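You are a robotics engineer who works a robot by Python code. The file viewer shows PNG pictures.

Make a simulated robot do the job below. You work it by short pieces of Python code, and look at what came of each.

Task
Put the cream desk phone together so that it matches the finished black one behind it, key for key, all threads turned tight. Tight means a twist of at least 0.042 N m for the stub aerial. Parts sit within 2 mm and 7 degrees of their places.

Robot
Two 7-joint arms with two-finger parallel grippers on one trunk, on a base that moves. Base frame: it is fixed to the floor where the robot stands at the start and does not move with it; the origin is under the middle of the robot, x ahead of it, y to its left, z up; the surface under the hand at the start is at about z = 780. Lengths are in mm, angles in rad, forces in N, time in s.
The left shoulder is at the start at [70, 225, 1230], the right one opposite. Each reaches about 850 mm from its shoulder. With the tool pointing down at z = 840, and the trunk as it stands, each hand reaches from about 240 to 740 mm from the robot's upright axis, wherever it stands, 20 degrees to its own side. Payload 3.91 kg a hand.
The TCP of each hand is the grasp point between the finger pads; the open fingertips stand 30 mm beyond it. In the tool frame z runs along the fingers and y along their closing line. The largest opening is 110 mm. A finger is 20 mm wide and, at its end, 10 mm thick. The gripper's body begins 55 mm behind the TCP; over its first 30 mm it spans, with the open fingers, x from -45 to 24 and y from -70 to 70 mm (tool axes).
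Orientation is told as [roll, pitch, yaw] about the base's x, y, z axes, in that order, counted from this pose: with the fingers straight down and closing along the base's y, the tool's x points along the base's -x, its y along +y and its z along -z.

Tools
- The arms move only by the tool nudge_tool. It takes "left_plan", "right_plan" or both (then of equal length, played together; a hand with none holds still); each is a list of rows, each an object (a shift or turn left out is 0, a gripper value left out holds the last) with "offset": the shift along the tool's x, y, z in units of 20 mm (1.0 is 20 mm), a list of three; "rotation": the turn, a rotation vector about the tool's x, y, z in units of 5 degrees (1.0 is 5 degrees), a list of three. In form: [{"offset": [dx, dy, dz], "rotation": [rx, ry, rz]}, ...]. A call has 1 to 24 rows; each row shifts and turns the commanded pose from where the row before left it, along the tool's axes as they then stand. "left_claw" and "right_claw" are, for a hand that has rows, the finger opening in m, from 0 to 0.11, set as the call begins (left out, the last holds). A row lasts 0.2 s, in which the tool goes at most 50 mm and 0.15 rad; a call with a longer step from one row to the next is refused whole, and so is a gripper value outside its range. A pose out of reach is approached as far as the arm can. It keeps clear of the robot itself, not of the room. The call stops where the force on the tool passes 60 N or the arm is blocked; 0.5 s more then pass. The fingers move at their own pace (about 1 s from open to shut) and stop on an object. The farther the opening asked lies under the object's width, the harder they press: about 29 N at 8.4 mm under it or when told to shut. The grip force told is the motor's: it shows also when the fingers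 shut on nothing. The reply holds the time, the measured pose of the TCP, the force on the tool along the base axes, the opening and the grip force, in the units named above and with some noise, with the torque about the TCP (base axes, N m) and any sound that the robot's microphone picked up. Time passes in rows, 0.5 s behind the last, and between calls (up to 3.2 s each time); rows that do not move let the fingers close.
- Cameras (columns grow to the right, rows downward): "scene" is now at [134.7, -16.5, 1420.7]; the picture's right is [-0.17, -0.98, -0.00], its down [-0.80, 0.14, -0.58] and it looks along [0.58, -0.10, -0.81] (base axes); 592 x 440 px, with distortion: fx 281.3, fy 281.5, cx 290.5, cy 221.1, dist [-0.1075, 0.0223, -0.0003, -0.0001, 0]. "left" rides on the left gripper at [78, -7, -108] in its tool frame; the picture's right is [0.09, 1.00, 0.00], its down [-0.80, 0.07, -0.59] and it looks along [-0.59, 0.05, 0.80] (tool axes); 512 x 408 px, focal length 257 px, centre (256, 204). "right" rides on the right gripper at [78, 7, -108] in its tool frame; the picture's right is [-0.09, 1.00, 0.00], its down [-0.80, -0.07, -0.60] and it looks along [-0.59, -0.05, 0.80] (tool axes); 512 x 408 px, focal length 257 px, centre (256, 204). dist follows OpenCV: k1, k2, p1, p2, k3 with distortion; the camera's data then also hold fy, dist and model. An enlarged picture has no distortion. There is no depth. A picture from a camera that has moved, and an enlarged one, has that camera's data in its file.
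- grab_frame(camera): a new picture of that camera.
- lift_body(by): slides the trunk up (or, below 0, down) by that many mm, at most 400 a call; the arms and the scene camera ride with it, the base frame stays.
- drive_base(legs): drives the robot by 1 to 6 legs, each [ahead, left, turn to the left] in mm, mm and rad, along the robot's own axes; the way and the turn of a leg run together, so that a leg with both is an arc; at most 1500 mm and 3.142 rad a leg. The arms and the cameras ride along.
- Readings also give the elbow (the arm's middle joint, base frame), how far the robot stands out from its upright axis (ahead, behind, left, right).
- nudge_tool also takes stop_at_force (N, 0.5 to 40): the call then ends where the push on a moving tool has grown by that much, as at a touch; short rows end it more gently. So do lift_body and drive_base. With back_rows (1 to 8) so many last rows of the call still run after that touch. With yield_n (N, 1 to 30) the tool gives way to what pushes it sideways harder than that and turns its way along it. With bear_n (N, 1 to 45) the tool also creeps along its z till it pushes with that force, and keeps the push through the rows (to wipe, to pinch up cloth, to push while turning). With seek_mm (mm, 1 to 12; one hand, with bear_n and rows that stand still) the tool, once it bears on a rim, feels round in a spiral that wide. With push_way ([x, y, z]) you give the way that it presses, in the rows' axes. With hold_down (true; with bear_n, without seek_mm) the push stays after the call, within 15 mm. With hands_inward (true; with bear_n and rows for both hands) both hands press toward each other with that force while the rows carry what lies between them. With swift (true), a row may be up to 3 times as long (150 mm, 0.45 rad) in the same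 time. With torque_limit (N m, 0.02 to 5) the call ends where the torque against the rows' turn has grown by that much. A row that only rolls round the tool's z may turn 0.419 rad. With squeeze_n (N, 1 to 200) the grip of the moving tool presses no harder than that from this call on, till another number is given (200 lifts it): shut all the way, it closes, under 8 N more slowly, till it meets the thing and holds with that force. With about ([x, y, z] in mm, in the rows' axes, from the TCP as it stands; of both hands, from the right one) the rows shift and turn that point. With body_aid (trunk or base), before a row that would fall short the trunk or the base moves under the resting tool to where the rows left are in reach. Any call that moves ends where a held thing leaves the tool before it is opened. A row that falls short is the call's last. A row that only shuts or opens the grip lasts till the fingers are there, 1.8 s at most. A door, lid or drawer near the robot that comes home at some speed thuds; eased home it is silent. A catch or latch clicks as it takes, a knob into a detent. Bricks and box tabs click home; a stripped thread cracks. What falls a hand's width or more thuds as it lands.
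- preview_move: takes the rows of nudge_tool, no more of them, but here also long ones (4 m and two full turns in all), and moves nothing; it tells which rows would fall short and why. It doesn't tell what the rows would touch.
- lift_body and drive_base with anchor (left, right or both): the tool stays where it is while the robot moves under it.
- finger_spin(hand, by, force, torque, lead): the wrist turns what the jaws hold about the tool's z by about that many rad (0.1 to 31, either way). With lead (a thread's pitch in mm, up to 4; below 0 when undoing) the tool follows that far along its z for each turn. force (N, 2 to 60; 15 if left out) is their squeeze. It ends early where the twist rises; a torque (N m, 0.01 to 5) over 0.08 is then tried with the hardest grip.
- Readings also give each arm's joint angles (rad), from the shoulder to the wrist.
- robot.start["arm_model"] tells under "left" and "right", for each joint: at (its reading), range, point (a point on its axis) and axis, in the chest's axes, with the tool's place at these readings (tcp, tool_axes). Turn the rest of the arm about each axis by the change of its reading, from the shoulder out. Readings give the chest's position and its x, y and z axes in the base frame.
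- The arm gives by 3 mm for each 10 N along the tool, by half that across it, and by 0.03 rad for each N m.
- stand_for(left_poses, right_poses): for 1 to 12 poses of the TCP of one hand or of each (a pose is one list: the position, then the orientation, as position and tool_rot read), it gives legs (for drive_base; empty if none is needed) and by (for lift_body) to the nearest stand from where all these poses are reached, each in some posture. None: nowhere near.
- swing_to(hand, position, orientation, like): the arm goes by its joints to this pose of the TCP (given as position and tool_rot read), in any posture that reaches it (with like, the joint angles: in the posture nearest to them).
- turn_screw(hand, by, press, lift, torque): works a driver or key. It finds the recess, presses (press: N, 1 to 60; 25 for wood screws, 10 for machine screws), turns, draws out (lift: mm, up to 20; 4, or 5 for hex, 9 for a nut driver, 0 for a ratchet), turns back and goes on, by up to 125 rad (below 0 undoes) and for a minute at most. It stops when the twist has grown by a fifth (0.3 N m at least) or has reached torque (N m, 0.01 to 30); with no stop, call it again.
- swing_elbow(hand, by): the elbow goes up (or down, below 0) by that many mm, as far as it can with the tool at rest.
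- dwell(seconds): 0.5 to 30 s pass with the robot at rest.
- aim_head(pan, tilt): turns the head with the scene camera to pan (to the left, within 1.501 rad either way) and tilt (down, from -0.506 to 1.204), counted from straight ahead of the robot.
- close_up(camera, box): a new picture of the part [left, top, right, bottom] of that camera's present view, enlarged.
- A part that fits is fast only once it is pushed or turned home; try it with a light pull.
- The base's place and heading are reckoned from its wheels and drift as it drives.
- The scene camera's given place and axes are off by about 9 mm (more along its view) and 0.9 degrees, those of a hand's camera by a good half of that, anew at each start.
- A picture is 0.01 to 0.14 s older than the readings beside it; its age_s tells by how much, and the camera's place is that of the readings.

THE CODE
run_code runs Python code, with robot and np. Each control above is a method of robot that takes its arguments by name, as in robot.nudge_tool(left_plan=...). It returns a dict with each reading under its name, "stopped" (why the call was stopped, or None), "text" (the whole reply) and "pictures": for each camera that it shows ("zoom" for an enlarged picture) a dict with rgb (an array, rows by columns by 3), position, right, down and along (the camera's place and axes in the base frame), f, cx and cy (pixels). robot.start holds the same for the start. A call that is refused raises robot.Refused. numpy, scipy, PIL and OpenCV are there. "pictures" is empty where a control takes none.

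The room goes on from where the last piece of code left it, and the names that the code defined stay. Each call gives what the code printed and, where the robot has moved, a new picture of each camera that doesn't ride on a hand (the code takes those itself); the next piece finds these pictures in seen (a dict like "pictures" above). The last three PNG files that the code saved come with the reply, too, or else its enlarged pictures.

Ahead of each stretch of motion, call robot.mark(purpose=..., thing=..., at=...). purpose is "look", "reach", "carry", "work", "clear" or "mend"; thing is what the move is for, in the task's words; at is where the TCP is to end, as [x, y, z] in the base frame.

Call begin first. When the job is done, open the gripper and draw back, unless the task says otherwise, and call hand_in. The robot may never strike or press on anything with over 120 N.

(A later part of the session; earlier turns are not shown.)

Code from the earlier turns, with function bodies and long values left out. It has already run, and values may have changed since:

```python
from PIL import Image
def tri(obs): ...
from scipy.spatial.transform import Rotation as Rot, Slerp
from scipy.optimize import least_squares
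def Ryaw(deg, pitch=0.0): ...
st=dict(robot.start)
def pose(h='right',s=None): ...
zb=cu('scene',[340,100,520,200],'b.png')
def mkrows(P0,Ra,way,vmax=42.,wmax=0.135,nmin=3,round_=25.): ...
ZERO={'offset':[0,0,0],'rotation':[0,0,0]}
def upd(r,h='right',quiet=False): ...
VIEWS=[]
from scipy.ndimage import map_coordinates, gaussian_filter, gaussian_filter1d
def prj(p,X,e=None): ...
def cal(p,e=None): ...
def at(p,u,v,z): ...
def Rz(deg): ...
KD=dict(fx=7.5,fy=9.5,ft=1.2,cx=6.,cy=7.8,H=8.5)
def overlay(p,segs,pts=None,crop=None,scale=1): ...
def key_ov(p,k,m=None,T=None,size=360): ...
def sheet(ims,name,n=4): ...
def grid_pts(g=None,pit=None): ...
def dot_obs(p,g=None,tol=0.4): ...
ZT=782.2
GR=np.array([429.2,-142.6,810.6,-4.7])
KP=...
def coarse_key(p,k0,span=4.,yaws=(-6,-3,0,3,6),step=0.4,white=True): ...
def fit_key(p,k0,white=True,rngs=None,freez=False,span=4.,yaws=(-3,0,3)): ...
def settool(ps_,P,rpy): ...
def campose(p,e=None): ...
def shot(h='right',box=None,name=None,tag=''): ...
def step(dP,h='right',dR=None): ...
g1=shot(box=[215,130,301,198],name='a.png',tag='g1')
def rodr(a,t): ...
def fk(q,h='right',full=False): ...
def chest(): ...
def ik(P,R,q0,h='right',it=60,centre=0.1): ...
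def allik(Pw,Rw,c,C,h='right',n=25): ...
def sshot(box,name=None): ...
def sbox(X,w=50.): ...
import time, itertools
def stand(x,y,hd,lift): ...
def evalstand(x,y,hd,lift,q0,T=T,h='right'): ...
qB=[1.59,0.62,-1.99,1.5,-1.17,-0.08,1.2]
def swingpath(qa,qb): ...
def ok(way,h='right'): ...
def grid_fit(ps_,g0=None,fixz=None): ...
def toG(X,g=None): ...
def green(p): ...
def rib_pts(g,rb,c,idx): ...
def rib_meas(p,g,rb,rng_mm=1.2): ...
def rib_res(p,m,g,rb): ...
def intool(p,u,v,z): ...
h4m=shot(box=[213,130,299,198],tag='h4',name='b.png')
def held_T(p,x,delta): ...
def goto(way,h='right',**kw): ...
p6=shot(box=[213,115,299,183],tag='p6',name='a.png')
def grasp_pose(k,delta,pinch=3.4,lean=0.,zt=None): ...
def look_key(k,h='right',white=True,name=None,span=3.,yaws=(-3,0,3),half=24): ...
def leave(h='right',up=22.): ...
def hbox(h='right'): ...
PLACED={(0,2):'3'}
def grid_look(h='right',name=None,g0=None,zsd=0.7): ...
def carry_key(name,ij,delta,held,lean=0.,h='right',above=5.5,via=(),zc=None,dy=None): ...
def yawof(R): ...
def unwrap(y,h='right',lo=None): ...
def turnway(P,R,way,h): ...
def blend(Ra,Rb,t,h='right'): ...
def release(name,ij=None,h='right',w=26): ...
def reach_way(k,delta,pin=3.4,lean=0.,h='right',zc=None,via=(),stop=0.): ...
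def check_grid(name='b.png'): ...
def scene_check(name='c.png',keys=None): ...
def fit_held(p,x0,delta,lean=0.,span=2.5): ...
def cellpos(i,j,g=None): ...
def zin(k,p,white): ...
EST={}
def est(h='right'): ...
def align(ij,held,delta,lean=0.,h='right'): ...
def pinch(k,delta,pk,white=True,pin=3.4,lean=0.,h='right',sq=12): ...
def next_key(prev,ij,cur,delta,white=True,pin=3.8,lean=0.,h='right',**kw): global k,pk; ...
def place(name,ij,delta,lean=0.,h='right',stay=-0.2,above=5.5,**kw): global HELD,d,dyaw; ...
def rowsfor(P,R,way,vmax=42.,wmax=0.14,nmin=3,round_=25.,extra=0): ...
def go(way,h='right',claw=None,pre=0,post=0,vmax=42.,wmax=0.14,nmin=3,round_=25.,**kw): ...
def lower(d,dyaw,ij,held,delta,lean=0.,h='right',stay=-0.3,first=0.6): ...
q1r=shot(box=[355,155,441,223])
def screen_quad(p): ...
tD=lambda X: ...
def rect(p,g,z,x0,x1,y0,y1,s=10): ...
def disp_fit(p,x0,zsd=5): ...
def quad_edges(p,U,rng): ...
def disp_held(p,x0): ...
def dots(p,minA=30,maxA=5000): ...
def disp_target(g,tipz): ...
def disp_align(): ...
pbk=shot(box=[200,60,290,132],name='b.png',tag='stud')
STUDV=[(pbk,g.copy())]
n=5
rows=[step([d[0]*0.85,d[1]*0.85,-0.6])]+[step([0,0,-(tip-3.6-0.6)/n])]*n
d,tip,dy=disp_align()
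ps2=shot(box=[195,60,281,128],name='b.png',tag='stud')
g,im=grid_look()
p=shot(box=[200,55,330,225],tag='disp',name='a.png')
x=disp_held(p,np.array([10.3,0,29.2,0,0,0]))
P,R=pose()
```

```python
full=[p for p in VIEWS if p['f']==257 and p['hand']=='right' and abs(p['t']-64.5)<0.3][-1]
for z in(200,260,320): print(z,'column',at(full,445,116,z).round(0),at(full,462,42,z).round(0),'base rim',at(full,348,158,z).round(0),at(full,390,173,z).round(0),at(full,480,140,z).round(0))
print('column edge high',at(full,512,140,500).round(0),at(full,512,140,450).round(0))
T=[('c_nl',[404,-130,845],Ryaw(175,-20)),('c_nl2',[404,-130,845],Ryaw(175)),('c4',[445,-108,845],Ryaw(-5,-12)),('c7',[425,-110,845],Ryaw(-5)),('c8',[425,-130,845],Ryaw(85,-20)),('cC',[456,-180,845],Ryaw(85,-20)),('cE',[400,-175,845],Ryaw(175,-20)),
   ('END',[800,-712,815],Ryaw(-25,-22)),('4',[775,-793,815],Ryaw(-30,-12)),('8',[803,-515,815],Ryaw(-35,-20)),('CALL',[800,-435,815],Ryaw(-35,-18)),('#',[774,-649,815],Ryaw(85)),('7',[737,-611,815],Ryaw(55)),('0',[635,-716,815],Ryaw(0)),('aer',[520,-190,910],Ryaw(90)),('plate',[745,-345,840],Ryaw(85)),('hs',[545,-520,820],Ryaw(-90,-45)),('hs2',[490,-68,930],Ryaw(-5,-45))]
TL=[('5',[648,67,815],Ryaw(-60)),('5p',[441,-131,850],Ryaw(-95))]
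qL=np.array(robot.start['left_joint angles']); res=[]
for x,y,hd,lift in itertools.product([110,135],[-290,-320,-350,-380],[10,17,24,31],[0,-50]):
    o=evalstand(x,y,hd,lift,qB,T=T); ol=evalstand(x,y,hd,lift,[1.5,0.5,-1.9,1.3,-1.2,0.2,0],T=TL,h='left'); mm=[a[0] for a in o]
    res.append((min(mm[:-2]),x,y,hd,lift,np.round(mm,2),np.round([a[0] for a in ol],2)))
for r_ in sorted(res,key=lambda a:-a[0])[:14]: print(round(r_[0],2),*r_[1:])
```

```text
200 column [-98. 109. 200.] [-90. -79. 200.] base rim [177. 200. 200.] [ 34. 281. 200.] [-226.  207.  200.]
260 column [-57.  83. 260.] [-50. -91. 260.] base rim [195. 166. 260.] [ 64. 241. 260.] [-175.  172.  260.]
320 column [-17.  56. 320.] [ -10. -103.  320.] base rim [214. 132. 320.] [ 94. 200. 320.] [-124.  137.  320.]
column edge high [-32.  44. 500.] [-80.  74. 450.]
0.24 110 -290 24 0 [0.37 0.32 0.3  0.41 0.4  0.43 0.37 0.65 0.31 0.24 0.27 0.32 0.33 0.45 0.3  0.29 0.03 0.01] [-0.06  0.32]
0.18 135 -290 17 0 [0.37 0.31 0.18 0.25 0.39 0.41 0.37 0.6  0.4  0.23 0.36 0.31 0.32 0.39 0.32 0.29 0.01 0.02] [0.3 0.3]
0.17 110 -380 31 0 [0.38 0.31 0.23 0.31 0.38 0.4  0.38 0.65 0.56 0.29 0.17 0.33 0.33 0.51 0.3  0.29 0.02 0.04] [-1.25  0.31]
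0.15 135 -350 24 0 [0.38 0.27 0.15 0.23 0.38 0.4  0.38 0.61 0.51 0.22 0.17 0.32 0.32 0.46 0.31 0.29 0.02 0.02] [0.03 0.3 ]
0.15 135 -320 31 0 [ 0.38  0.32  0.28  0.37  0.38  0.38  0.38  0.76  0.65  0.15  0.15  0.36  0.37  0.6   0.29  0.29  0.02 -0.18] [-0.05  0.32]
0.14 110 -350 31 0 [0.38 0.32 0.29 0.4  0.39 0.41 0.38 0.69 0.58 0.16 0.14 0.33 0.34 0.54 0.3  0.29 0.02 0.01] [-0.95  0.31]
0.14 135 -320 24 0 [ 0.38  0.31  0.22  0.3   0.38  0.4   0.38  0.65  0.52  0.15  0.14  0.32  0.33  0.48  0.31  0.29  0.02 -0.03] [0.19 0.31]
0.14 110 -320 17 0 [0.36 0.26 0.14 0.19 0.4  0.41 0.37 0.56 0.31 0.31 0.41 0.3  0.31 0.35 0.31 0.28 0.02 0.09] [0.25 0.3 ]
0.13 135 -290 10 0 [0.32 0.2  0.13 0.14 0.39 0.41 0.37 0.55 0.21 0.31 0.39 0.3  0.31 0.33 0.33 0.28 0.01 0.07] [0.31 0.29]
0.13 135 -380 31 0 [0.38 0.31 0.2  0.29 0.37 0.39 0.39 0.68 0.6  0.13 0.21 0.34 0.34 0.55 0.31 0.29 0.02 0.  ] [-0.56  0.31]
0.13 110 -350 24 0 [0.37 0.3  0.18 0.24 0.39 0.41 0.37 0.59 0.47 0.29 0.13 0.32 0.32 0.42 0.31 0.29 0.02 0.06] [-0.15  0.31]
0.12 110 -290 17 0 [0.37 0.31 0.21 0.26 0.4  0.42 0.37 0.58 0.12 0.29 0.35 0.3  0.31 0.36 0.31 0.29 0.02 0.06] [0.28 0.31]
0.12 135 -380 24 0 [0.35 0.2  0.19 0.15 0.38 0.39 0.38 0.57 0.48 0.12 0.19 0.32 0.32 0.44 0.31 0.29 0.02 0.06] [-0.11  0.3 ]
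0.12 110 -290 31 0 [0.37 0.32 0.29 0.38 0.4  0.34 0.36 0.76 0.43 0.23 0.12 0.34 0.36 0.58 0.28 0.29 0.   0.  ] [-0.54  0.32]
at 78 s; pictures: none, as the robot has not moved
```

```python
def q_for(P,R,c,C,h='right',q0=None):
    best=None
    for q7 in(-2,0,2):
        q=np.array(q0 if q0 is not None else qB,float); q[6]=q7; q,e,mg=ik(C.T@(np.array(P,float)-c),C.T@R,q,h,it=40)
        if best is None or (e<1 and (best[1]>=1 or mg>best[2])): best=(q,e,mg)
    return best
for S in [(135,-295,19,0),(150,-300,15,0)]:
    c_,C_=stand(*S); print(S)
    for n,P,R in T+[('2a',[625,-462,815],Ryaw(85)),('2b',[625,-462,815],Ryaw(-5)),('2c',[625,-462,815],Ryaw(-95)),('c265',[459,-133,845],Ryaw(265)),('RDL',[507,-261,815],Ryaw(-10)),('5r',[640,62,815],Ryaw(30,-20)),('5r',[648,67,815],Ryaw(30))]:
        q,e,mg=q_for(P,R,c_,C_); print('  ',n,round(yawof(R)),q.round(2),round(e,1),round(mg,2))
```

```text
(135, -295, 19, 0)
   c_nl 175 [ 1.47  0.1  -1.91  1.67 -1.09  0.19  0.42] 0.0 0.37
   c_nl2 175 [ 1.58 -0.07 -1.99  1.77 -1.16 -0.07  0.68] 0.0 0.31
   c4 -5 [ 1.63 -0.21 -2.04  1.65 -1.22 -0.14 -2.44] 0.0 0.2
   c7 -5 [ 1.65 -0.13 -2.05  1.68 -1.08  0.03 -2.5 ] 0.0 0.27
   c8 85 [ 1.23  0.33 -1.74  1.96 -1.07 -0.53  1.88] 0.0 0.4
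   cC 85 [ 1.19  0.55 -1.69  2.05 -1.05 -0.52  1.73] 0.0 0.42
   cE 175 [ 1.46  0.24 -1.91  1.83 -1.09  0.12  0.42] 0.0 0.37
   END -25 [ 0.79  1.26 -1.11  1.15 -0.89 -0.29  2.1 ] 0.0 0.57
   4 -30 [ 0.98  1.22 -1.31  0.79 -1.04 -0.02  1.99] 0.0 0.43
   8 -35 [ 0.36  0.44  0.08  1.29 -0.92 -1.39  1.67] 0.0 0.55
   CALL -35 [ 0.43  0.32 -0.01  1.27 -0.82 -1.48  1.67] 0.0 0.52
   # 85 [ 1.35  1.05 -1.82  0.94 -1.15  0.17  0.36] 0.0 0.32
   7 55 [ 1.34  1.15 -1.78  1.24 -1.15  0.05  1.05] 0.0 0.32
   0 0 [ 0.89  1.56 -1.42  1.52 -1.05  0.02  1.86] 0.0 0.41
   aer 90 [ 1.79  0.26 -2.    1.86 -1.15  0.1   1.9 ] 0.0 0.31
   plate 85 [ 1.52  0.59 -1.95  1.22 -1.17  0.1   1.08] 0.0 0.29
   hs -90 [ 1.65  0.41 -2.55  1.85 -1.41 -0.05 -1.41] 0.0 0.01
   hs2 -5 [ 0.77 -0.01 -1.47  1.7   0.   -2.    1.77] 0.0 0.01
   2a 85 [ 1.35  1.13 -1.82  1.81 -1.16 -0.19  1.07] 0.0 0.31
   2b -5 [ 1.17  1.14 -1.59  1.8  -1.23 -0.24  2.61] 0.0 0.24
   2c -95 [ 1.37  1.13 -1.84  1.81 -1.15 -0.19 -2.07] 0.0 0.32
   c265 -95 [ 1.58  0.02 -1.99  1.69 -1.15 -0.03 -1.06] 0.0 0.32
   RDL -10 [ 1.65  0.38 -2.22  1.94 -0.96 -0.13 -2.72] 0.0 0.28
   5r 30 [ 1.47 -0.4  -2.57  0.54 -0.59  0.47 -3.  ] 134.1 0.0
   5r 30 [ 1.47 -0.4  -2.57  0.49 -0.1   0.94 -2.8 ] 140.5 0.0
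(150, -300, 15, 0)
   c_nl 175 [ 1.46 -0.01 -1.91  1.62 -1.1   0.2   0.41] 0.0 0.37
   c_nl2 175 [ 1.54 -0.17 -1.96  1.71 -1.19 -0.07  0.65] 0.0 0.23
   c4 -5 [ 0.26 -0.04 -1.12  1.73  0.04 -1.85  1.42] 0.0 0.16
   c7 -5 [ 1.59 -0.22 -1.99  1.61 -1.14  0.   -2.54] 0.0 0.18
   c8 85 [ 1.24  0.22 -1.76  1.92 -1.07 -0.52  1.89] 0.0 0.39
   cC 85 [ 1.22  0.43 -1.73  2.02 -1.06 -0.51  1.76] 0.0 0.41
   cE 175 [ 1.46  0.12 -1.92  1.79 -1.09  0.14  0.43] 0.0 0.37
   END -25 [ 0.81  1.18 -1.08  1.18 -0.93 -0.36  2.09] 0.0 0.54
   4 -30 [ 1.02  1.17 -1.32  0.86 -1.05 -0.08  2.01] 0.0 0.41
   8 -35 [ 0.39  0.39 -0.    1.31 -0.88 -1.41  1.66] 0.0 0.59
   CALL -35 [ 0.46  0.28 -0.11  1.27 -0.81 -1.49  1.69] 0.0 0.51
   # 85 [ 1.37  0.98 -1.84  0.98 -1.15  0.14  0.39] 0.0 0.31
   7 55 [ 1.37  1.07 -1.81  1.26 -1.15  0.04  1.08] 0.0 0.32
   0 0 [ 0.99  1.5  -1.46  1.55 -1.1  -0.03  1.87] 0.0 0.37
   aer 90 [ 1.79  0.15 -1.99  1.82 -1.14  0.12  1.92] 0.0 0.33
   plate 85 [ 1.53  0.48 -1.96  1.21 -1.17  0.11  1.1 ] 0.0 0.29
   hs -90 [ 1.66  0.28 -2.56  1.84 -1.39  0.   -1.38] 0.0 0.01
   hs2 -5 [ 0.77 -0.1  -1.52  1.64  0.01 -1.99  1.76] 0.0 0.02
   2a 85 [ 1.39  1.02 -1.86  1.81 -1.16 -0.19  1.11] 0.0 0.31
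   2b -5 [ 1.22  1.04 -1.64  1.8  -1.24 -0.25  2.64] 0.0 0.22
   2c -95 [ 1.4   1.02 -1.87  1.81 -1.15 -0.19 -2.03] 0.0 0.31
   c265 -95 [ 1.57 -0.09 -1.98  1.64 -1.16 -0.02 -1.06] 0.0 0.3
   RDL -10 [ 1.66  0.26 -2.21  1.91 -0.95 -0.11 -2.69] 0.0 0.31
   5r 30 [ 1.46 -0.4  -2.57  0.53 -0.61  0.45 -3.  ] 190.9 0.0
   5r 30 [ 1.47 -0.4  -2.57  0.51 -0.13  0.9  -2.81] 140.9 0.0
at 78 s; pictures: none, as the robot has not moved
```

```python
PL,RL=pose('left'); P,R=pose()
wl=[(np.array([410,315,1070.]),RL)]; wr=[(P+[0,0,30],R),(P+[-10,-25,85],R)]
assert ok(wl,'left') and ok(wr)
rl=mkrows(PL,RL,wl); rr=mkrows(P,R,wr,nmin=len(rl)); print(len(rl),len(rr))
robot.mark(purpose='clear',thing='display',at=wr[-1][0].tolist())
r=upd(robot.nudge_tool(left_plan=rl,right_plan=rr)); upd(r,'left')
pL1=shot('left',name='a.png',tag='L1'); pL1g=shot('left',box=[0,0,200,160],tag='L1')
sD=sshot(sbox(GR[:3]+[30,0,0],62),'b.png')
th=np.radians(19); al=Rz(-9.5)[:2,:2]@[135,-295]/(np.sin(th/2)/(th/2)); print(al)
robot.mark(purpose='reach',thing='the far keys (new stand)',at=(np.r_[135,-295,0]+Rz(19)@wr[-1][0]).tolist())
r=upd(robot.drive_base(legs=[[float(al[0]),float(al[1]),float(th)]])); print(r['robot x, y, heading'],r['left_position'],r['head pan, tilt']); EST.clear()
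```

```text
10 10
t 80.7 right [477.3, -161.4, 928.2] [-0.11  0.17 85.2 ] w 31.3 grip 0.1 F [-0.1, 0.2, 0.2] q [ 1.79  0.64 -1.99  1.77 -1.26  0.11  1.2 ] STOP: None
    ["left joints allow a turn about the tool's z of: [5.411, -0.524]", "right joints allow a turn about the tool's z of: [1.745, -4.363]"]
t 80.7 left [408.0, 315.7, 1070.2] [ 0.   -0.06  0.  ] w 109.9 grip 0.1 F [-0.1, -1.0, -0.4] q [ 2.56  1.08 -2.4   2.07 -1.45  0.4   2.4 ] STOP: None
    ["left joints allow a turn about the tool's z of: [5.411, -0.524]", "right joints allow a turn about the tool's z of: [1.745, -4.363]"]
[  84.848 -314.676]
t 83.4 right [640.4, -286.6, 926.9] [ -0.11   0.11 104.34] w 31.3 grip 0.1 F [-0.7, -1.0, 0.5] q [ 1.79  0.64 -1.99  1.77 -1.26  0.11  1.2 ] STOP: None
[138.1, -294.5, 0.334] [418.3, 140.8, 1069.9] [-0.175, 0.942]
at 83 s; pictures: scene, a.png, b.png
```

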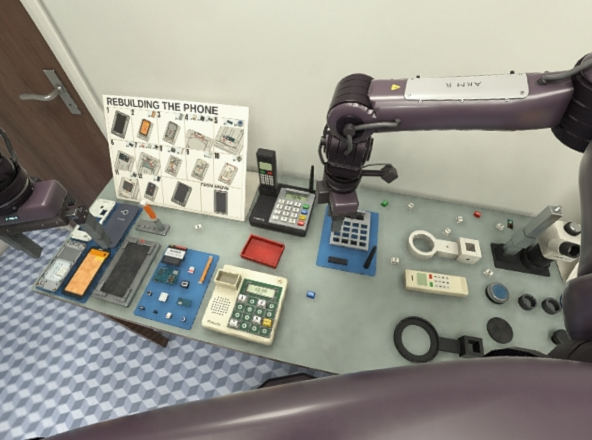

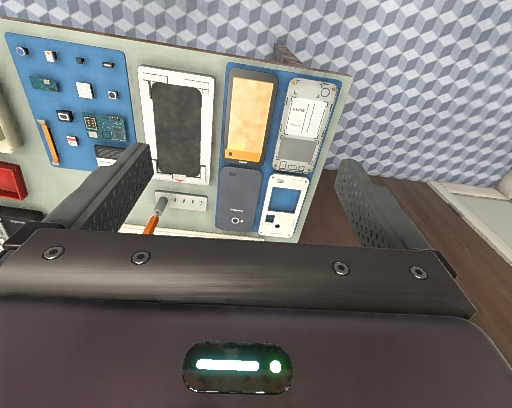

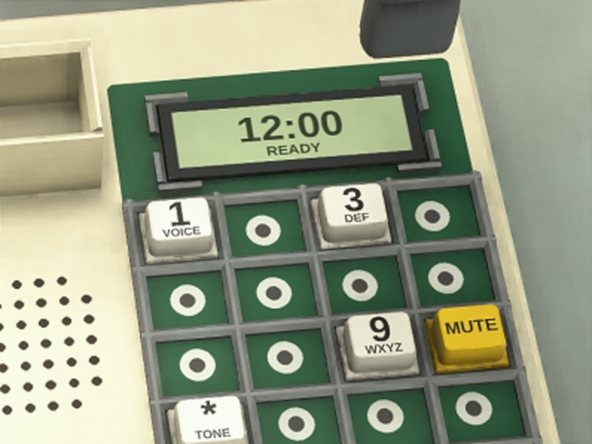

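```python
sa=sshot([370,180,540,307],'a.png'); sb=sshot([240,150,390,262],'b.png'); pn=shot(name='c.png',tag='n1')
S1=dict(robot.grab_frame(camera='scene')['pictures']['scene']); S1['hand']='scene'
```

```text
at 83 s; pictures: a.png, b.png, c.png
```

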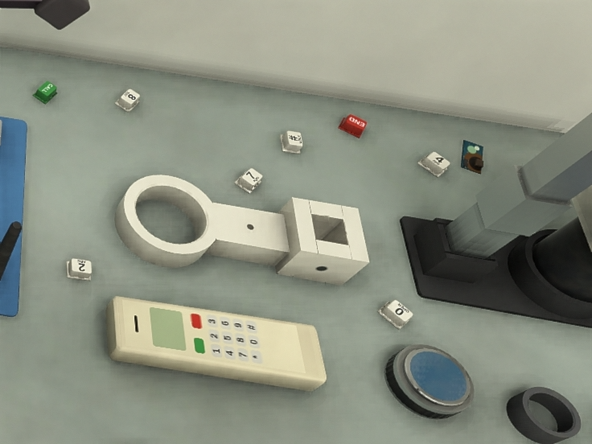

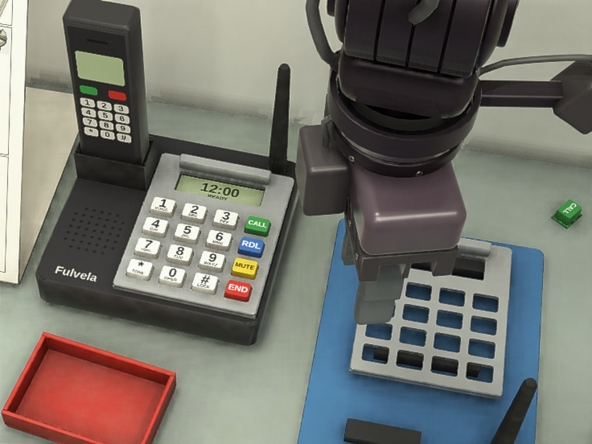

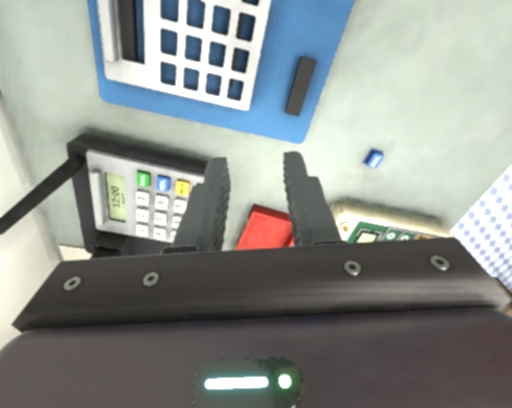

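```python
a=shot(box=[0,90,130,280],name='a.png'); b=sshot([480,190,592,370],'b.png'); c_=sshot([30,150,260,350],'c.png')
```

```text
at 83 s; pictures: a.png, b.png, c.png
```

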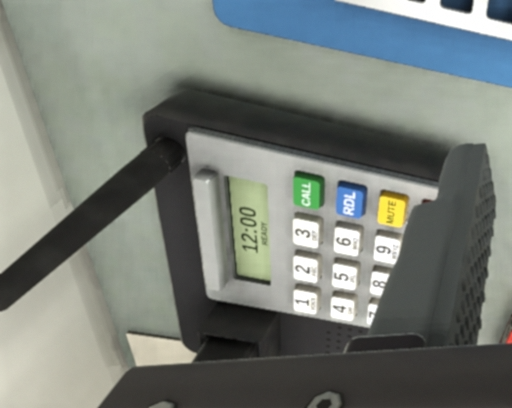

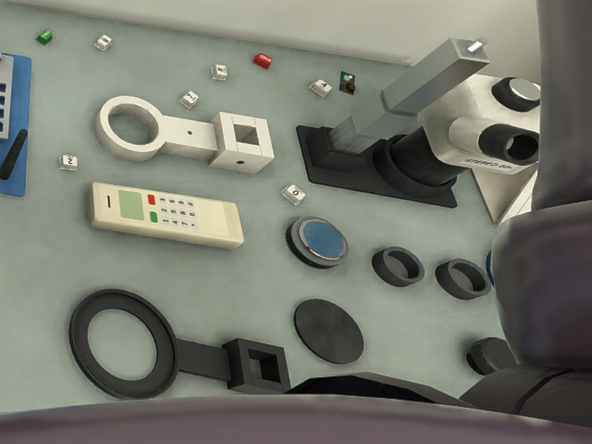

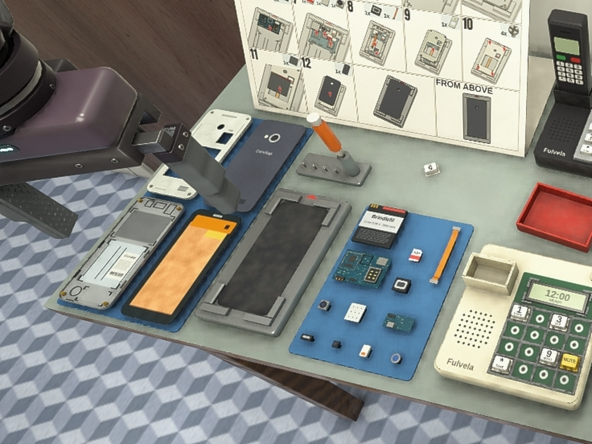

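```python
GR_old=GR.copy()
sg=sshot(sbox(GR[:3],56)); dd=dots(sg,60,3000); print(len(dd)); 
best=None
for dx,dy_ in itertools.product((-8,0,8),(-8,0,8)):
    g=GR+[dx,dy_,0,0]; o=dot_obs(sg,g)
    if len(o)<4: continue
    s=least_squares(lambda x:(prj(sg,grid_pts(np.r_[x[:2],GR[2],x[2]])[o[:,0].astype(int)])-o[:,1:]).ravel(),g[[0,1,3]]); g=np.r_[s.x[:2],GR[2],s.x[2]]
    if np.abs(s.fun).max()<3 and np.abs(g-GR).max()<9: best=g
print('grid by scene',best,best-GR)
Image.fromarray(overlay(sg,[],prj(sg,np.array([cellpos(*ij,best)+[0,0,9] for ij in PLACED])))).save('b.png')
k0=np.array([506.5,-261,ZT,-10.]); kr_old=fit_key(q1r,k0,white=False,span=4,yaws=(-6,-3,0,3,6)); print('RDL before',kr_old[0],kr_old[2])
pr_=shot(box=[331,125,417,193]); kr=fit_key(pr_,kr_old[0],white=False,span=7); print('RDL now',kr[0],kr[2])
uv={'RDL':((311,294),-10,0),'2':((396,260.5),175,1),'CALL':((385,203.5),-125,0),'8':((410,207),-125,1),'#':((460,219.5),85,1),'7':((447,230),55,1),'END':((477.5,214),155,0),'4':((502,226),-35,1),'0':((488.5,272),150,1),'5':((199,217),-150,1)}
ims=[]; SK={}
for n,(u,yw,wh) in uv.items():
    X=at(S1,*u,ZT+6); p=sshot(sbox(X,36)); k=coarse_key(p,[X[0],X[1],ZT,yw],span=7,step=0.5,yaws=np.arange(-24,25,4),white=bool(wh)); k,m,r_=fit_key(p,k,white=bool(wh),span=1.2); SK[n]=k; print(n,k.round(1),round(r_,2)); ims.append(key_ov(p,k,m,size=280))
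sheet(ims,'a.png',5)
```

```text
11
grid by scene [ 431.32  -138.884  809.4     -4.576] [0.115 3.447 0.    0.167]
RDL before [ 507.336 -262.138  780.761   -7.991] 0.0627499627873957
RDL now [ 508.643 -257.515  780.761   -8.022] 0.11640775668826256
RDL [ 505.8 -258.7  780.8  -10.3] 0.17
2 [ 626.1 -458.6  780.8  178.7] 0.1
CALL [ 810.9 -437.6  780.8 -127.6] 0.17
8 [ 812.9 -513.4  780.8 -127.5] 0.06
# [ 785.6 -653.8  780.8   86.6] 0.06
7 [ 737.3 -609.5  780.8   49. ] 0.09
END [ 813.3 -712.4  780.8  150.2] 0.06
4 [ 780.  -772.9  780.8  -46.1] 0.07
0 [ 624.5 -701.9  780.8  133.8] 0.08
5 [ 681.9   83.4  780.8 -124.6] 0.08
at 83 s; pictures: b.png, a.png
```

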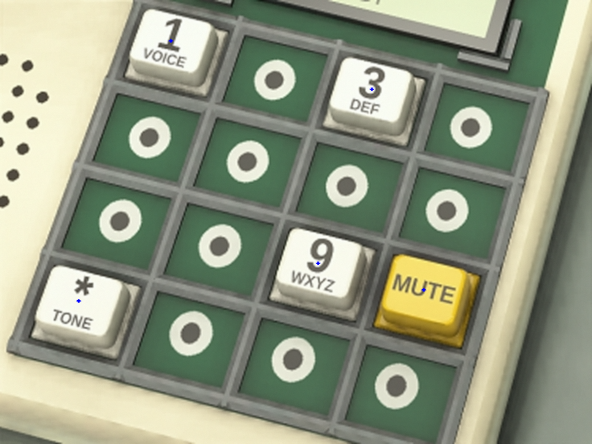

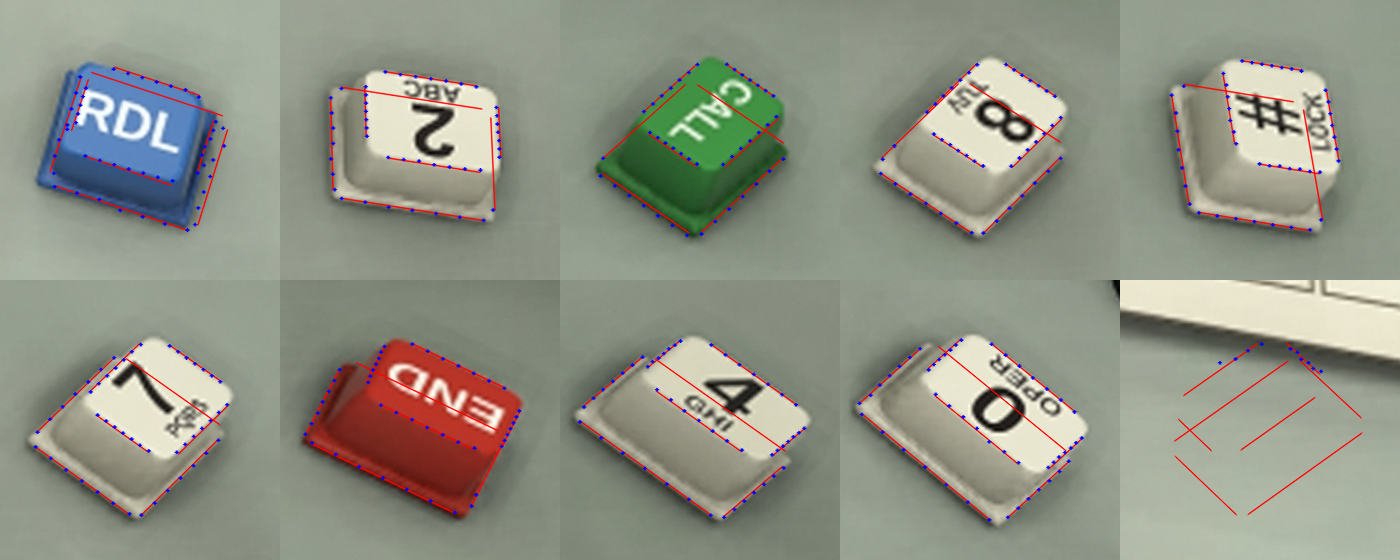

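```python
GR=GR_old+[1.0,4.2,0,0.1]
for uv_ in[(60,261),(455,237),(17,327),(510,303)]: print(uv_,[intool(pn,*uv_,z).round(1) for z in(-55,-60)])
b['hand']='scene'
print('col top',tri([(cal(b),474,46),(cal(zb),584,104)]))
print('plate corners',[at(sa,u,v,783).round(0) for u,v in[(402,217),(421,297)]],'socket',[at(sa,u,v,783).round(0) for u,v in[(424,276),(497,282)]])
for u,v in[(450,40),(488,42),(490,56),(470,60)]: print(u,v,at(b,u,v,tri([(cal(b),474,46),(cal(zb),584,104)])[0][2]-8).round(0))
print('back edge',[at(sa,u,v,ZT).round(0) for u,v in[(5,48),(250,82),(555,133)]],[at(a,u,v,ZT).round(0) for u,v in[(15,20),(125,350)]])
print('bracket',[at(sa,u,v,ZT+25).round(0) for u,v in[(293,198),(359,208),(368,262),(292,252),(165,176),(123,210)]])
sm=sshot([480,190,592,290],'a.png'); sg_=sshot([305,130,405,225],'b.png'); sl_=sshot([0,160,120,260],'c.png')
```

```text
(60, 261) [array([ 22.3, -55.7, -55. ]), array([ 27.7, -49.5, -60. ])]
(455, 237) [array([ 22.3,  55.6, -55. ]), array([ 27.7,  50.7, -60. ])]
(17, 327) [array([-12.4, -92.5, -55. ]), array([ -3.6, -82.6, -60. ])]
(510, 303) [array([-12.1,  86.6, -55. ]), array([ -3.3,  78.5, -60. ])]
col top (array([ 668.077, -737.956, 1000.308]), [1.47, 1.47])
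plate corners [array([ 719., -731.,  783.]), array([ 643., -726.,  783.])] socket [array([ 663., -734.,  783.]), array([ 666., -790.,  783.])]
450 40 [ 682. -729.  992.]
488 42 [ 684. -761.  992.]
490 56 [ 668. -756.  992.]
470 60 [ 661. -737.  992.]
back edge [array([ 864., -401.,  781.]), array([ 856., -631.,  781.]), array([ 835., -892.,  781.])] [array([ 872., -257.,  781.]), array([887., -42., 781.])]
bracket [array([ 708., -630.,  806.]), array([ 706., -682.,  806.]), array([ 655., -677.,  806.]), array([ 655., -619.,  806.]), array([ 714., -528.,  806.]), array([ 675., -490.,  806.])]
at 83 s; pictures: a.png, b.png, c.png
```

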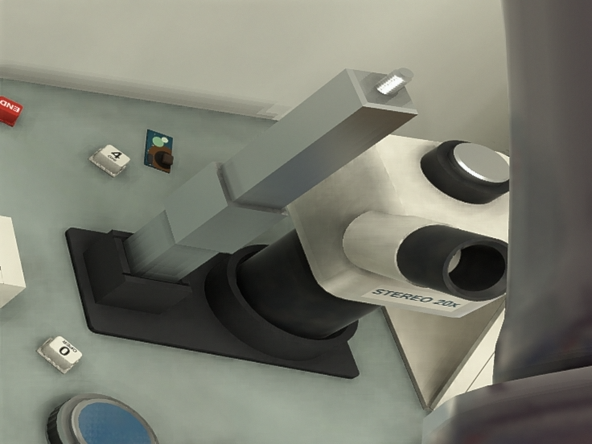

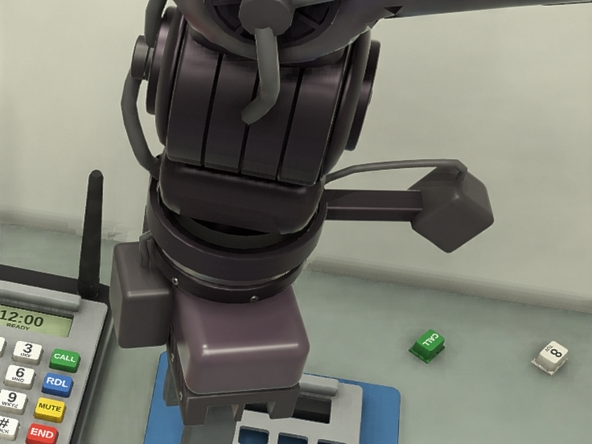

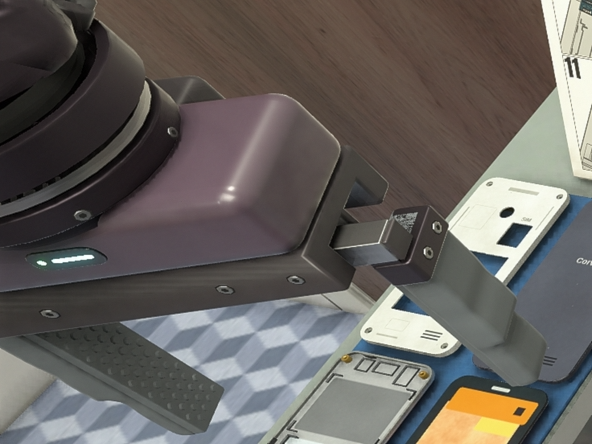

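```python
def boxpts(lo,hi,s=8.):
    ax=[np.linspace(a,b,max(2,int(np.ceil((b-a)/s))+1)) for a,b in zip(lo,hi)]; X=np.stack(np.meshgrid(*ax,indexing='ij'),-1).reshape(-1,3)
    return X[((np.abs(X-lo)<1e-6)|(np.abs(X-hi)<1e-6)).any(1)]
def cylpts(r,z0,z1): return np.array([(r*np.cos(a),r*np.sin(a),z) for a in np.linspace(0,2*np.pi,24,endpoint=False) for z in np.arange(z0,z1+1,12)])
def gripper(w,h='right'):
    sy=1 if h=='right' else -1
    return np.vstack([boxpts([-10,w/2,12],[10,w/2+10,30],5),boxpts([-10,-w/2-10,12],[10,-w/2,30],5),boxpts([-12,w/2,-55],[12,w/2+17,12]),boxpts([-12,-w/2-17,-55],[12,-w/2,12]),
      boxpts([-24,-58,-100],[24,58,-55]),boxpts([-46,-28,-105],[-24,28,-58]),cylpts(42,-135,-100),cylpts(52,-240,-140),boxpts([62,7*sy-20,-138],[106,7*sy+20,-95]),boxpts([40,-10,-135],[70,14,-112])])
OB={'column':((680,-757,780),(16,16,225),-3.5),'scope':((705,-865,780),(65,65,200),-3.5),'aerial':((597,-385,780),(8,8,106),0),'black':((762,-128,780),(75,88,55),-4),'blackhs':((800,-72,780),(30,30,190),-4),'blackaer':((815,-195,780),(10,10,140),0),
    'bracket':((682,-585,780),(34,100,30),-5),'handset':((572,-555,780),(26,86,26),0),'plate':((701,-338,780),(63,52,42),-4),'cradle':((499,-64,780),(17,28,56),-4.7),'phone':((457,-113,780),(76,84,31),-4.7),'keys':((432,-139,780),(38,46,39),-4.7),'stud':((519,-185,780),(7,7,43),0),
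    'mirror':((585,-727,780),(24,24,18),0),'poster':((790,200,780),(70,225,260),-3.5),'driver':((620,195,780),(15,15,120),0)}
def clear(P,R,w=26,h='right',skip=(),G=None):
    X=(gripper(w,h) if G is None else G)@R.T+P; out={'wall':float((888+0.059*X[:,1]-X[:,0]).min())}
    for n,(c0,hs,yw) in OB.items():
        if n in skip: continue
        L=(X-c0)@Rz(yw); q=np.abs(L)-hs; out[n]=float((np.linalg.norm(np.maximum(q,0),axis=1)+np.minimum(q.max(1),0)).min())
    return out
def pathclear(way,w=26,h='right',skip=(),lim=25,P=None,R=None,extra=None):
    if P is None: P,R=pose(h)
    rows=mkrows(P,R,way,vmax=10,wmax=0.06); G=gripper(w,h); best={}
    if extra is not None: G=np.vstack([G,extra])
    P=P.copy()
    for r_ in rows:
        P=P+R@np.array(r_['offset'])*20; R=R@Rot.from_rotvec(np.radians(np.array(r_['rotation'])*5)).as_matrix()
        for n,v in clear(P,R,w,h,skip,G).items(): best[n]=min(best.get(n,1e9),v)
    print('   clearance',{n:round(v) for n,v in best.items() if v<lim}); return best
for n in SK:
    if n!='5': KP[n]=SK[n].copy()
KP['RDL']=kr[0].copy()
def ok(way,h='right'):
    P,R=pose(h); rows=mkrows(P,R,way,vmax=60,wmax=0.2)
    if len(rows)>24: rows=mkrows(P,R,way,vmax=120,wmax=0.4)
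    t=robot.preview_move(**{h+'_plan':rows[:24]})['text']
    if 'every row is in reach' not in t: print('PREVIEW:',t); return False
    return True
cur='2'; delta=270; k=KP[cur]; P,R=pose(); Pg,Rg=grasp_pose(k,delta,3.4)
way=turnway(P,R,[(np.r_[Pg[:2]+[0,8],P[2]],None),(Pg+[0,0,40],Rg),(Pg+[0,0,16],Rg)],'right')
c_=pathclear(way); print(ok(way))
```

```text
clearance {'aerial': 11, 'bracket': 15, 'handset': 5}
True
at 83 s; pictures: scene
```

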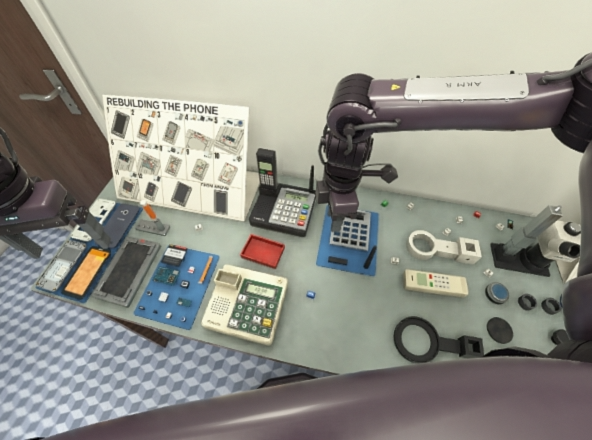

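```python
hs=np.array([at(sa,u,v,ZT+20) for u,v in[(113,297),(108,353),(318,326),(326,380)]]); print(hs.round(0))
OB['handset']=((*hs.mean(0)[:2],780),(25,78,24),0.)
way=turnway(P,R,[(np.r_[645,-440,P[2]],None),(Pg+[0,0,45],Rg),(Pg+[0,0,16],Rg)],'right')
c_=pathclear(way); assert ok(way) and min(c_.values())>6
robot.mark(purpose='reach',thing='key 2',at=Pg.tolist()); goto(way,claw=24)
k,im,pk=look_key(k,span=5); KP[cur]=k; sheet([im],'a.png'); n2=shot(name='b.png',tag='n2')
```

```text
[[ 596. -478.  801.]
 [ 548. -470.  801.]
 [ 595. -629.  801.]
 [ 552. -626.  801.]]
   clearance {'aerial': 18, 'bracket': 15, 'handset': 7}
t 85.5 right [624.1, -460.5, 831.0] [ 0.11  0.23 88.64] w 24.2 grip 0.1 F [0.7, -1.1, 0.4] q [ 1.65  1.12 -2.14  1.87 -1.08 -0.11  1.07] STOP: None
    ["right joints allow a turn about the tool's z of: [1.92, -4.189]"]
   err [-1.96 -1.92 -1.36]
   key [ 625.29 -458.6   780.76  178.41] moved [-0.77 -0.01  0.   -0.24] res 0.048 n 44
at 86 s; pictures: scene, a.png, b.png
```

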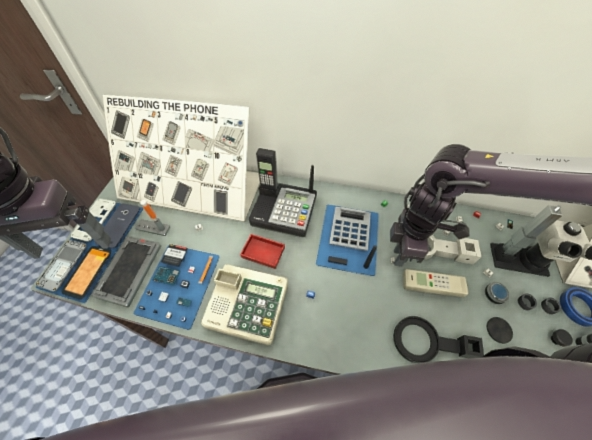

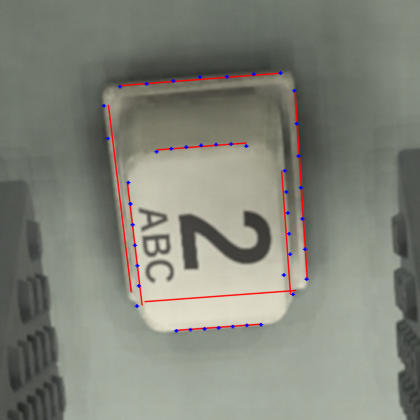

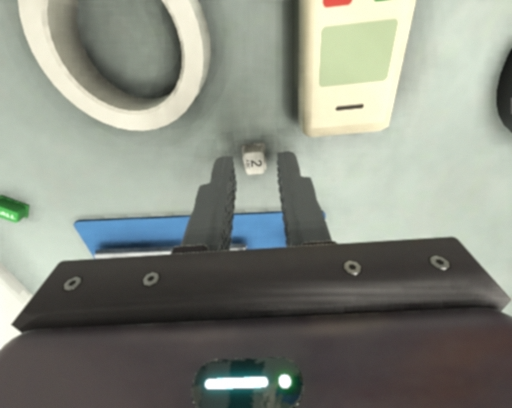

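```python
hsA=shot(box=[270,0,450,143],tag='hs'); 
def descend(cur,delta,white=True,pin=3.4,lean=0.,h='right'):
    global k,pk
    Pg,Rg=grasp_pose(k,delta,pin,lean); EST[h]=pose(h)[0]; goto([(Pg,Rg)],h,nmin=4)
    k,im,pk=look_key(k,h,white=white,span=3); KP[cur]=k; return im
im=descend(cur,delta); HELD,im2=pinch(k,delta,pk,pin=3.4); sheet([im,im2],'a.png')
s6=sshot([500,190,592,300],'b.png')
```

```text
t 86.6 right [626.1, -458.8, 819.1] [ 0.29 -0.29 88.52] w 24.2 grip 0.1 F [-0.3, -0.3, 0.3] q [ 1.61  1.11 -2.14  1.85 -1.04 -0.12  1.06] STOP: None
    ["right joints allow a turn about the tool's z of: [1.92, -4.189]"]
   err [ 0.81 -0.2   2.74]
   key [ 626.63 -458.88  780.76  178.77] moved [ 1.34 -0.29  0.    0.36] res 0.091 n 44
   size says table at 781.42
   correct [ 0.54 -0.01 -2.38] w 12.0 grip 9.5 za,zb -35.6 -34.54 t 87.9
   held [ 1.27 -0.   35.23] tilt,twist [0.03 0.02] res 0.017 10
at 88 s; pictures: scene, a.png, b.png
```

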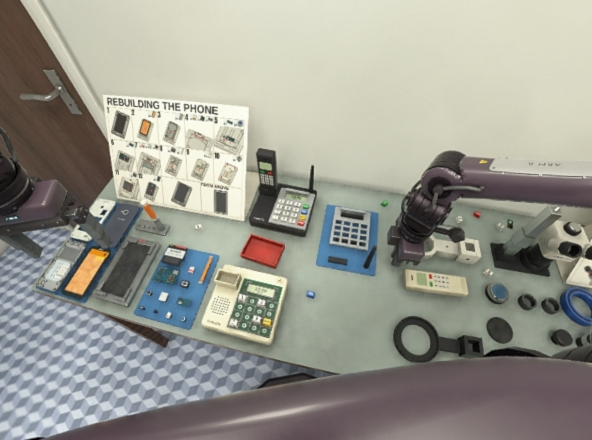

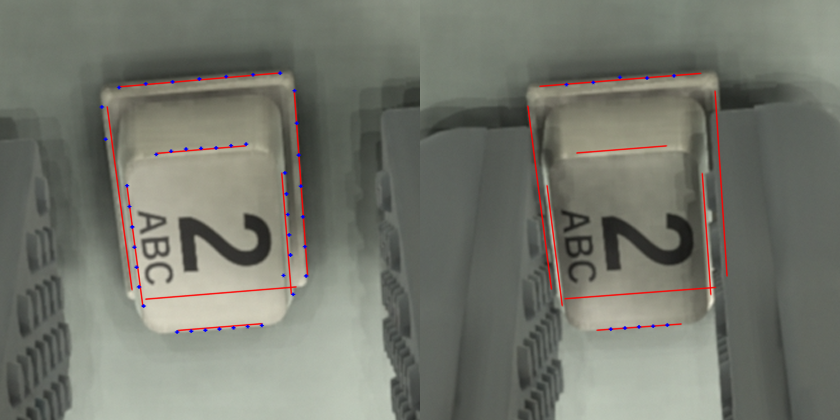

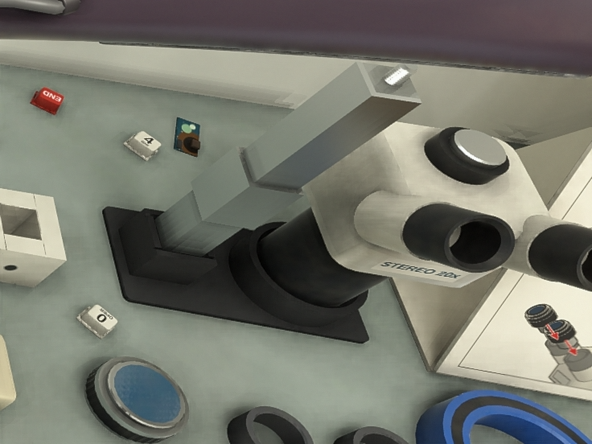

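```python
def carry_key(name,ij,delta,held,lean=0.,h='right',above=5.5,via=(),zc=None,first=None,lim=6):
    P,R=pose(h); Rp=Ryaw(GR[3]+delta,-lean); cell=cellpos(*ij); seat=cell-Rp@held; zc=zc or seat[2]+28
    way=(first or [(np.array([P[0],P[1],zc]),None)])+[(np.r_[v[:2],v[2] if len(v)>2 else zc],None) if not isinstance(v,tuple) or len(v)!=2 or np.isscalar(v[0]) else v for v in via]+[(np.array([seat[0],seat[1],zc]),Rp),(seat+[0,0,above],Rp)]
    way=turnway(P,R,way,h)
    c_=pathclear(way,st[h+'_width'],h,skip=('keys','phone')); assert ok(way,h) and min(c_.values())>lim
    robot.mark(purpose='carry',thing=name,at=seat.tolist()); goto(way,h,post=1); return Rp
carry_key('key 2',(0,1),delta,HELD,via=[(548,-415)],above=6.5,lim=4)
d,dyaw,HELD=align((0,1),HELD,delta)
```

```text
clearance {'aerial': 13, 'bracket': 15, 'handset': 6, 'stud': 24}
t 92.9 right [462.9, -129.8, 852.9] [ -0.29   0.11 -94.88] w 11.8 grip 10.1 F [-0.8, 0.2, -0.1] q [ 1.69 -0.   -2.08  1.74 -1.05  0.03 -1.  ] STOP: None
    ["right joints allow a turn about the tool's z of: [4.189, -2.269]"]
   err [2.27 1.   1.07]
   grid [ 432.34 -138.17  810.32   -4.57] vs [ 0.14 -0.04  0.92  0.07] sd [0.05 0.06 0.13 0.05] dots 5 rib pts 68 res 0.38
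   held [ 1.44  0.   35.23] tilt,twist [-0.38 -0.07] res 0.146 10
   to seat [-1.99 -1.17 -6.66] yaw 0.31
at 93 s; pictures: scene, a.png
```

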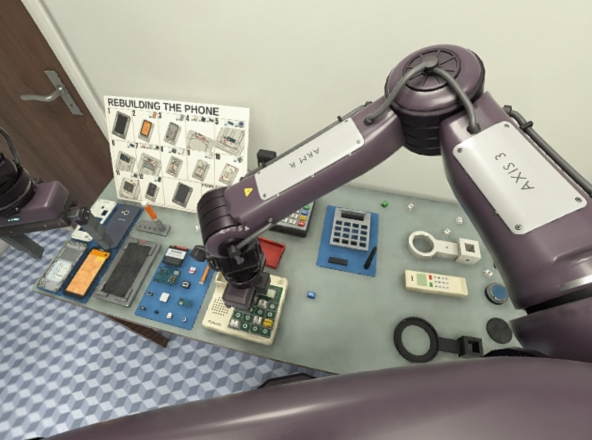

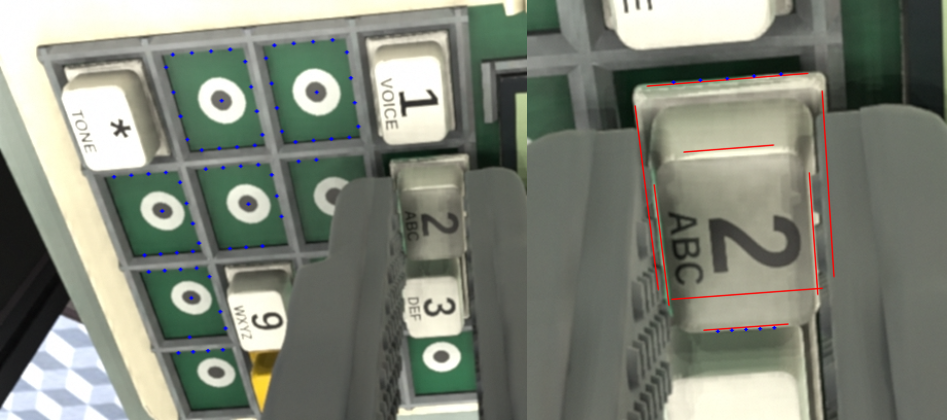

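```python
d,dyaw,HELD=lower(d*[0.9,0.9,1],dyaw,(0,1),HELD,delta,stay=0.0)
```

```text
lowered [ 460.1 -129.4  848.6] [1.3, -1.0, 0.4] touch 95.2
   grid [ 432.02 -137.8   810.73   -4.52] vs [-0.18  0.33  1.33  0.13] sd [0.06 0.06 0.14 0.06] dots 5 rib pts 44 res 0.33
   held [ 1.4  -0.   35.23] tilt,twist [-0.38 -0.08] res 0.138 10
   to seat [ 0.48 -1.2  -1.95] yaw 0.36
at 95 s; pictures: scene, a.png
```

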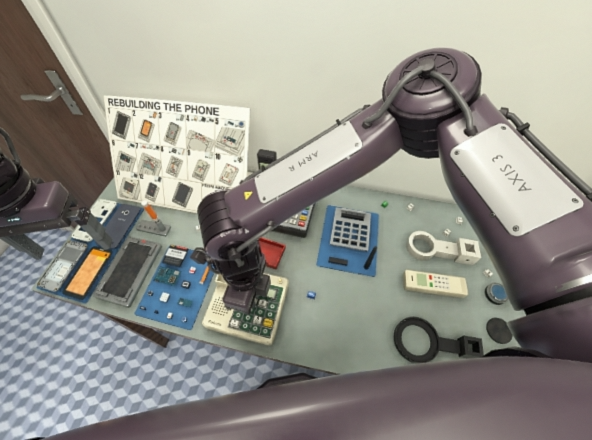

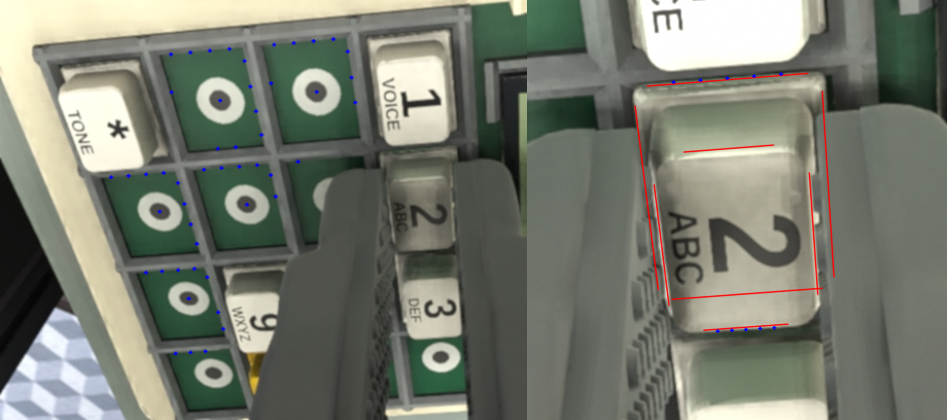

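```python
d,dyaw,HELD=lower(d*[0.8,1,1],0,(0,1),HELD,delta,stay=0.0,first=0)
```

```text
lowered [ 460.  -130.2  848. ] [0.2, 1.1, 0.1] touch 96.1
   grid [ 431.46 -137.84  810.18   -4.62] vs [-0.75  0.29  0.78  0.02] sd [0.05 0.06 0.14 0.06] dots 5 rib pts 48 res 0.28
   held [ 1.4  -0.   35.23] tilt,twist [-0.38 -0.05] res 0.125 10
   to seat [ 0.03 -0.51 -1.89] yaw 0.38
at 96 s; pictures: scene, a.png
```

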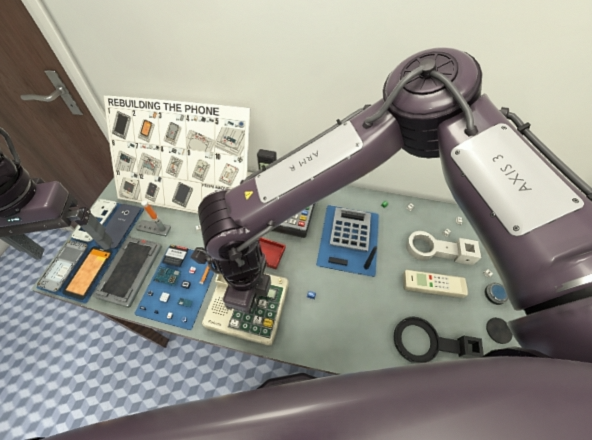

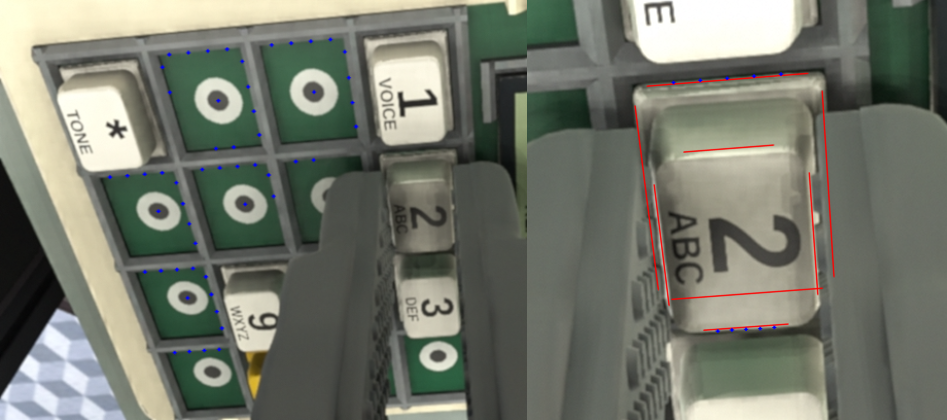

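```python
def flange_len(p,x,delta,lean=0.):
    """length of the flange's near edge if the key's bottom centre were at x in the tool"""
    Rk=Rot.from_euler('y',lean,degrees=True).as_matrix(); a,b=(KD['fx'],KD['fy']) if delta%180==0 else (KD['fy'],KD['fx'])
    ys=np.arange(-b-2,b+2,0.02); im=np.asarray(p['rgb']).astype(np.float32); prof=0
    for dx,dz in[(a,-0.55),(a,-0.9),(a-0.1,-1.2)]:
        X=(np.stack([0*ys+dx,ys,0*ys+dz],1)@Rk.T+x)@p['TR'].T+p['TP']; U=prj(p,X)
        prof=prof+np.stack([map_coordinates(im[...,c],[U[:,1],U[:,0]],order=3) for c in range(3)],1)/3
    g=np.linalg.norm(gaussian_filter1d(prof,4,axis=0,order=1),axis=1); e=[]
    for s in(-1,1):
        m=np.abs(ys-s*b)<0.9; i=np.where(m)[0][g[m].argmax()]; w=np.maximum(g[i-8:i+9]-0.6*g[i],0); e.append((w*ys[i-8:i+9]).sum()/w.sum())
    return e[1]-e[0],(e[1]+e[0])/2
HV=[p for p in VIEWS if p['tag']=='held']
info={28.2:(90,-1.15,35.6),31.3:(90,-1.02,35.6),32.6:(90,-1.02,35.6),37.4:(0,1.04,34.82),40.8:(0,1.04,34.82),42.2:(0,1.04,34.82),46.9:(0,.75,35.05),52.8:(0,.75,35.05),54.3:(0,.75,35.05),59.6:(90,.1,35.4),62.9:(90,.1,35.4),64.5:(90,.1,35.4),65.4:(90,.1,35.4),87.9:(90,1.3,35.23),92.9:(90,1.3,35.23),95.2:(90,1.3,35.23),96.1:(90,1.3,35.23)}
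for p in [g1,h4m,p6]: print('key3',np.round(flange_len(p,np.array([1.0,0,35.05]),0),2))
for p in HV:
    dl,x_,z_=info[p['t']]; print(p['t'],dl,np.round(flange_len(p,np.array([x_,0,z_]),dl),2))
```

```text
key3 [18.84 -0.04]
key3 [18.84 -0.08]
key3 [18.84 -0.09]
28.2 90 [14.96 -0.02]
31.3 90 [15.1  -0.01]
32.6 90 [15.04 -0.  ]
37.4 0 [18.96  0.07]
40.8 0 [19.    0.05]
42.2 0 [18.87  0.06]
46.9 0 [18.91  0.04]
52.8 0 [19.01  0.04]
54.3 0 [18.98  0.06]
59.6 90 [14.89  0.12]
62.9 90 [15.01  0.14]
64.5 90 [14.94  0.19]
65.4 90 [14.96  0.14]
87.9 90 [14.78  0.15]
92.9 90 [14.97  0.14]
95.2 90 [14.91  0.15]
96.1 90 [14.86  0.13]
at 96 s; pictures: none, as the robot has not moved
```

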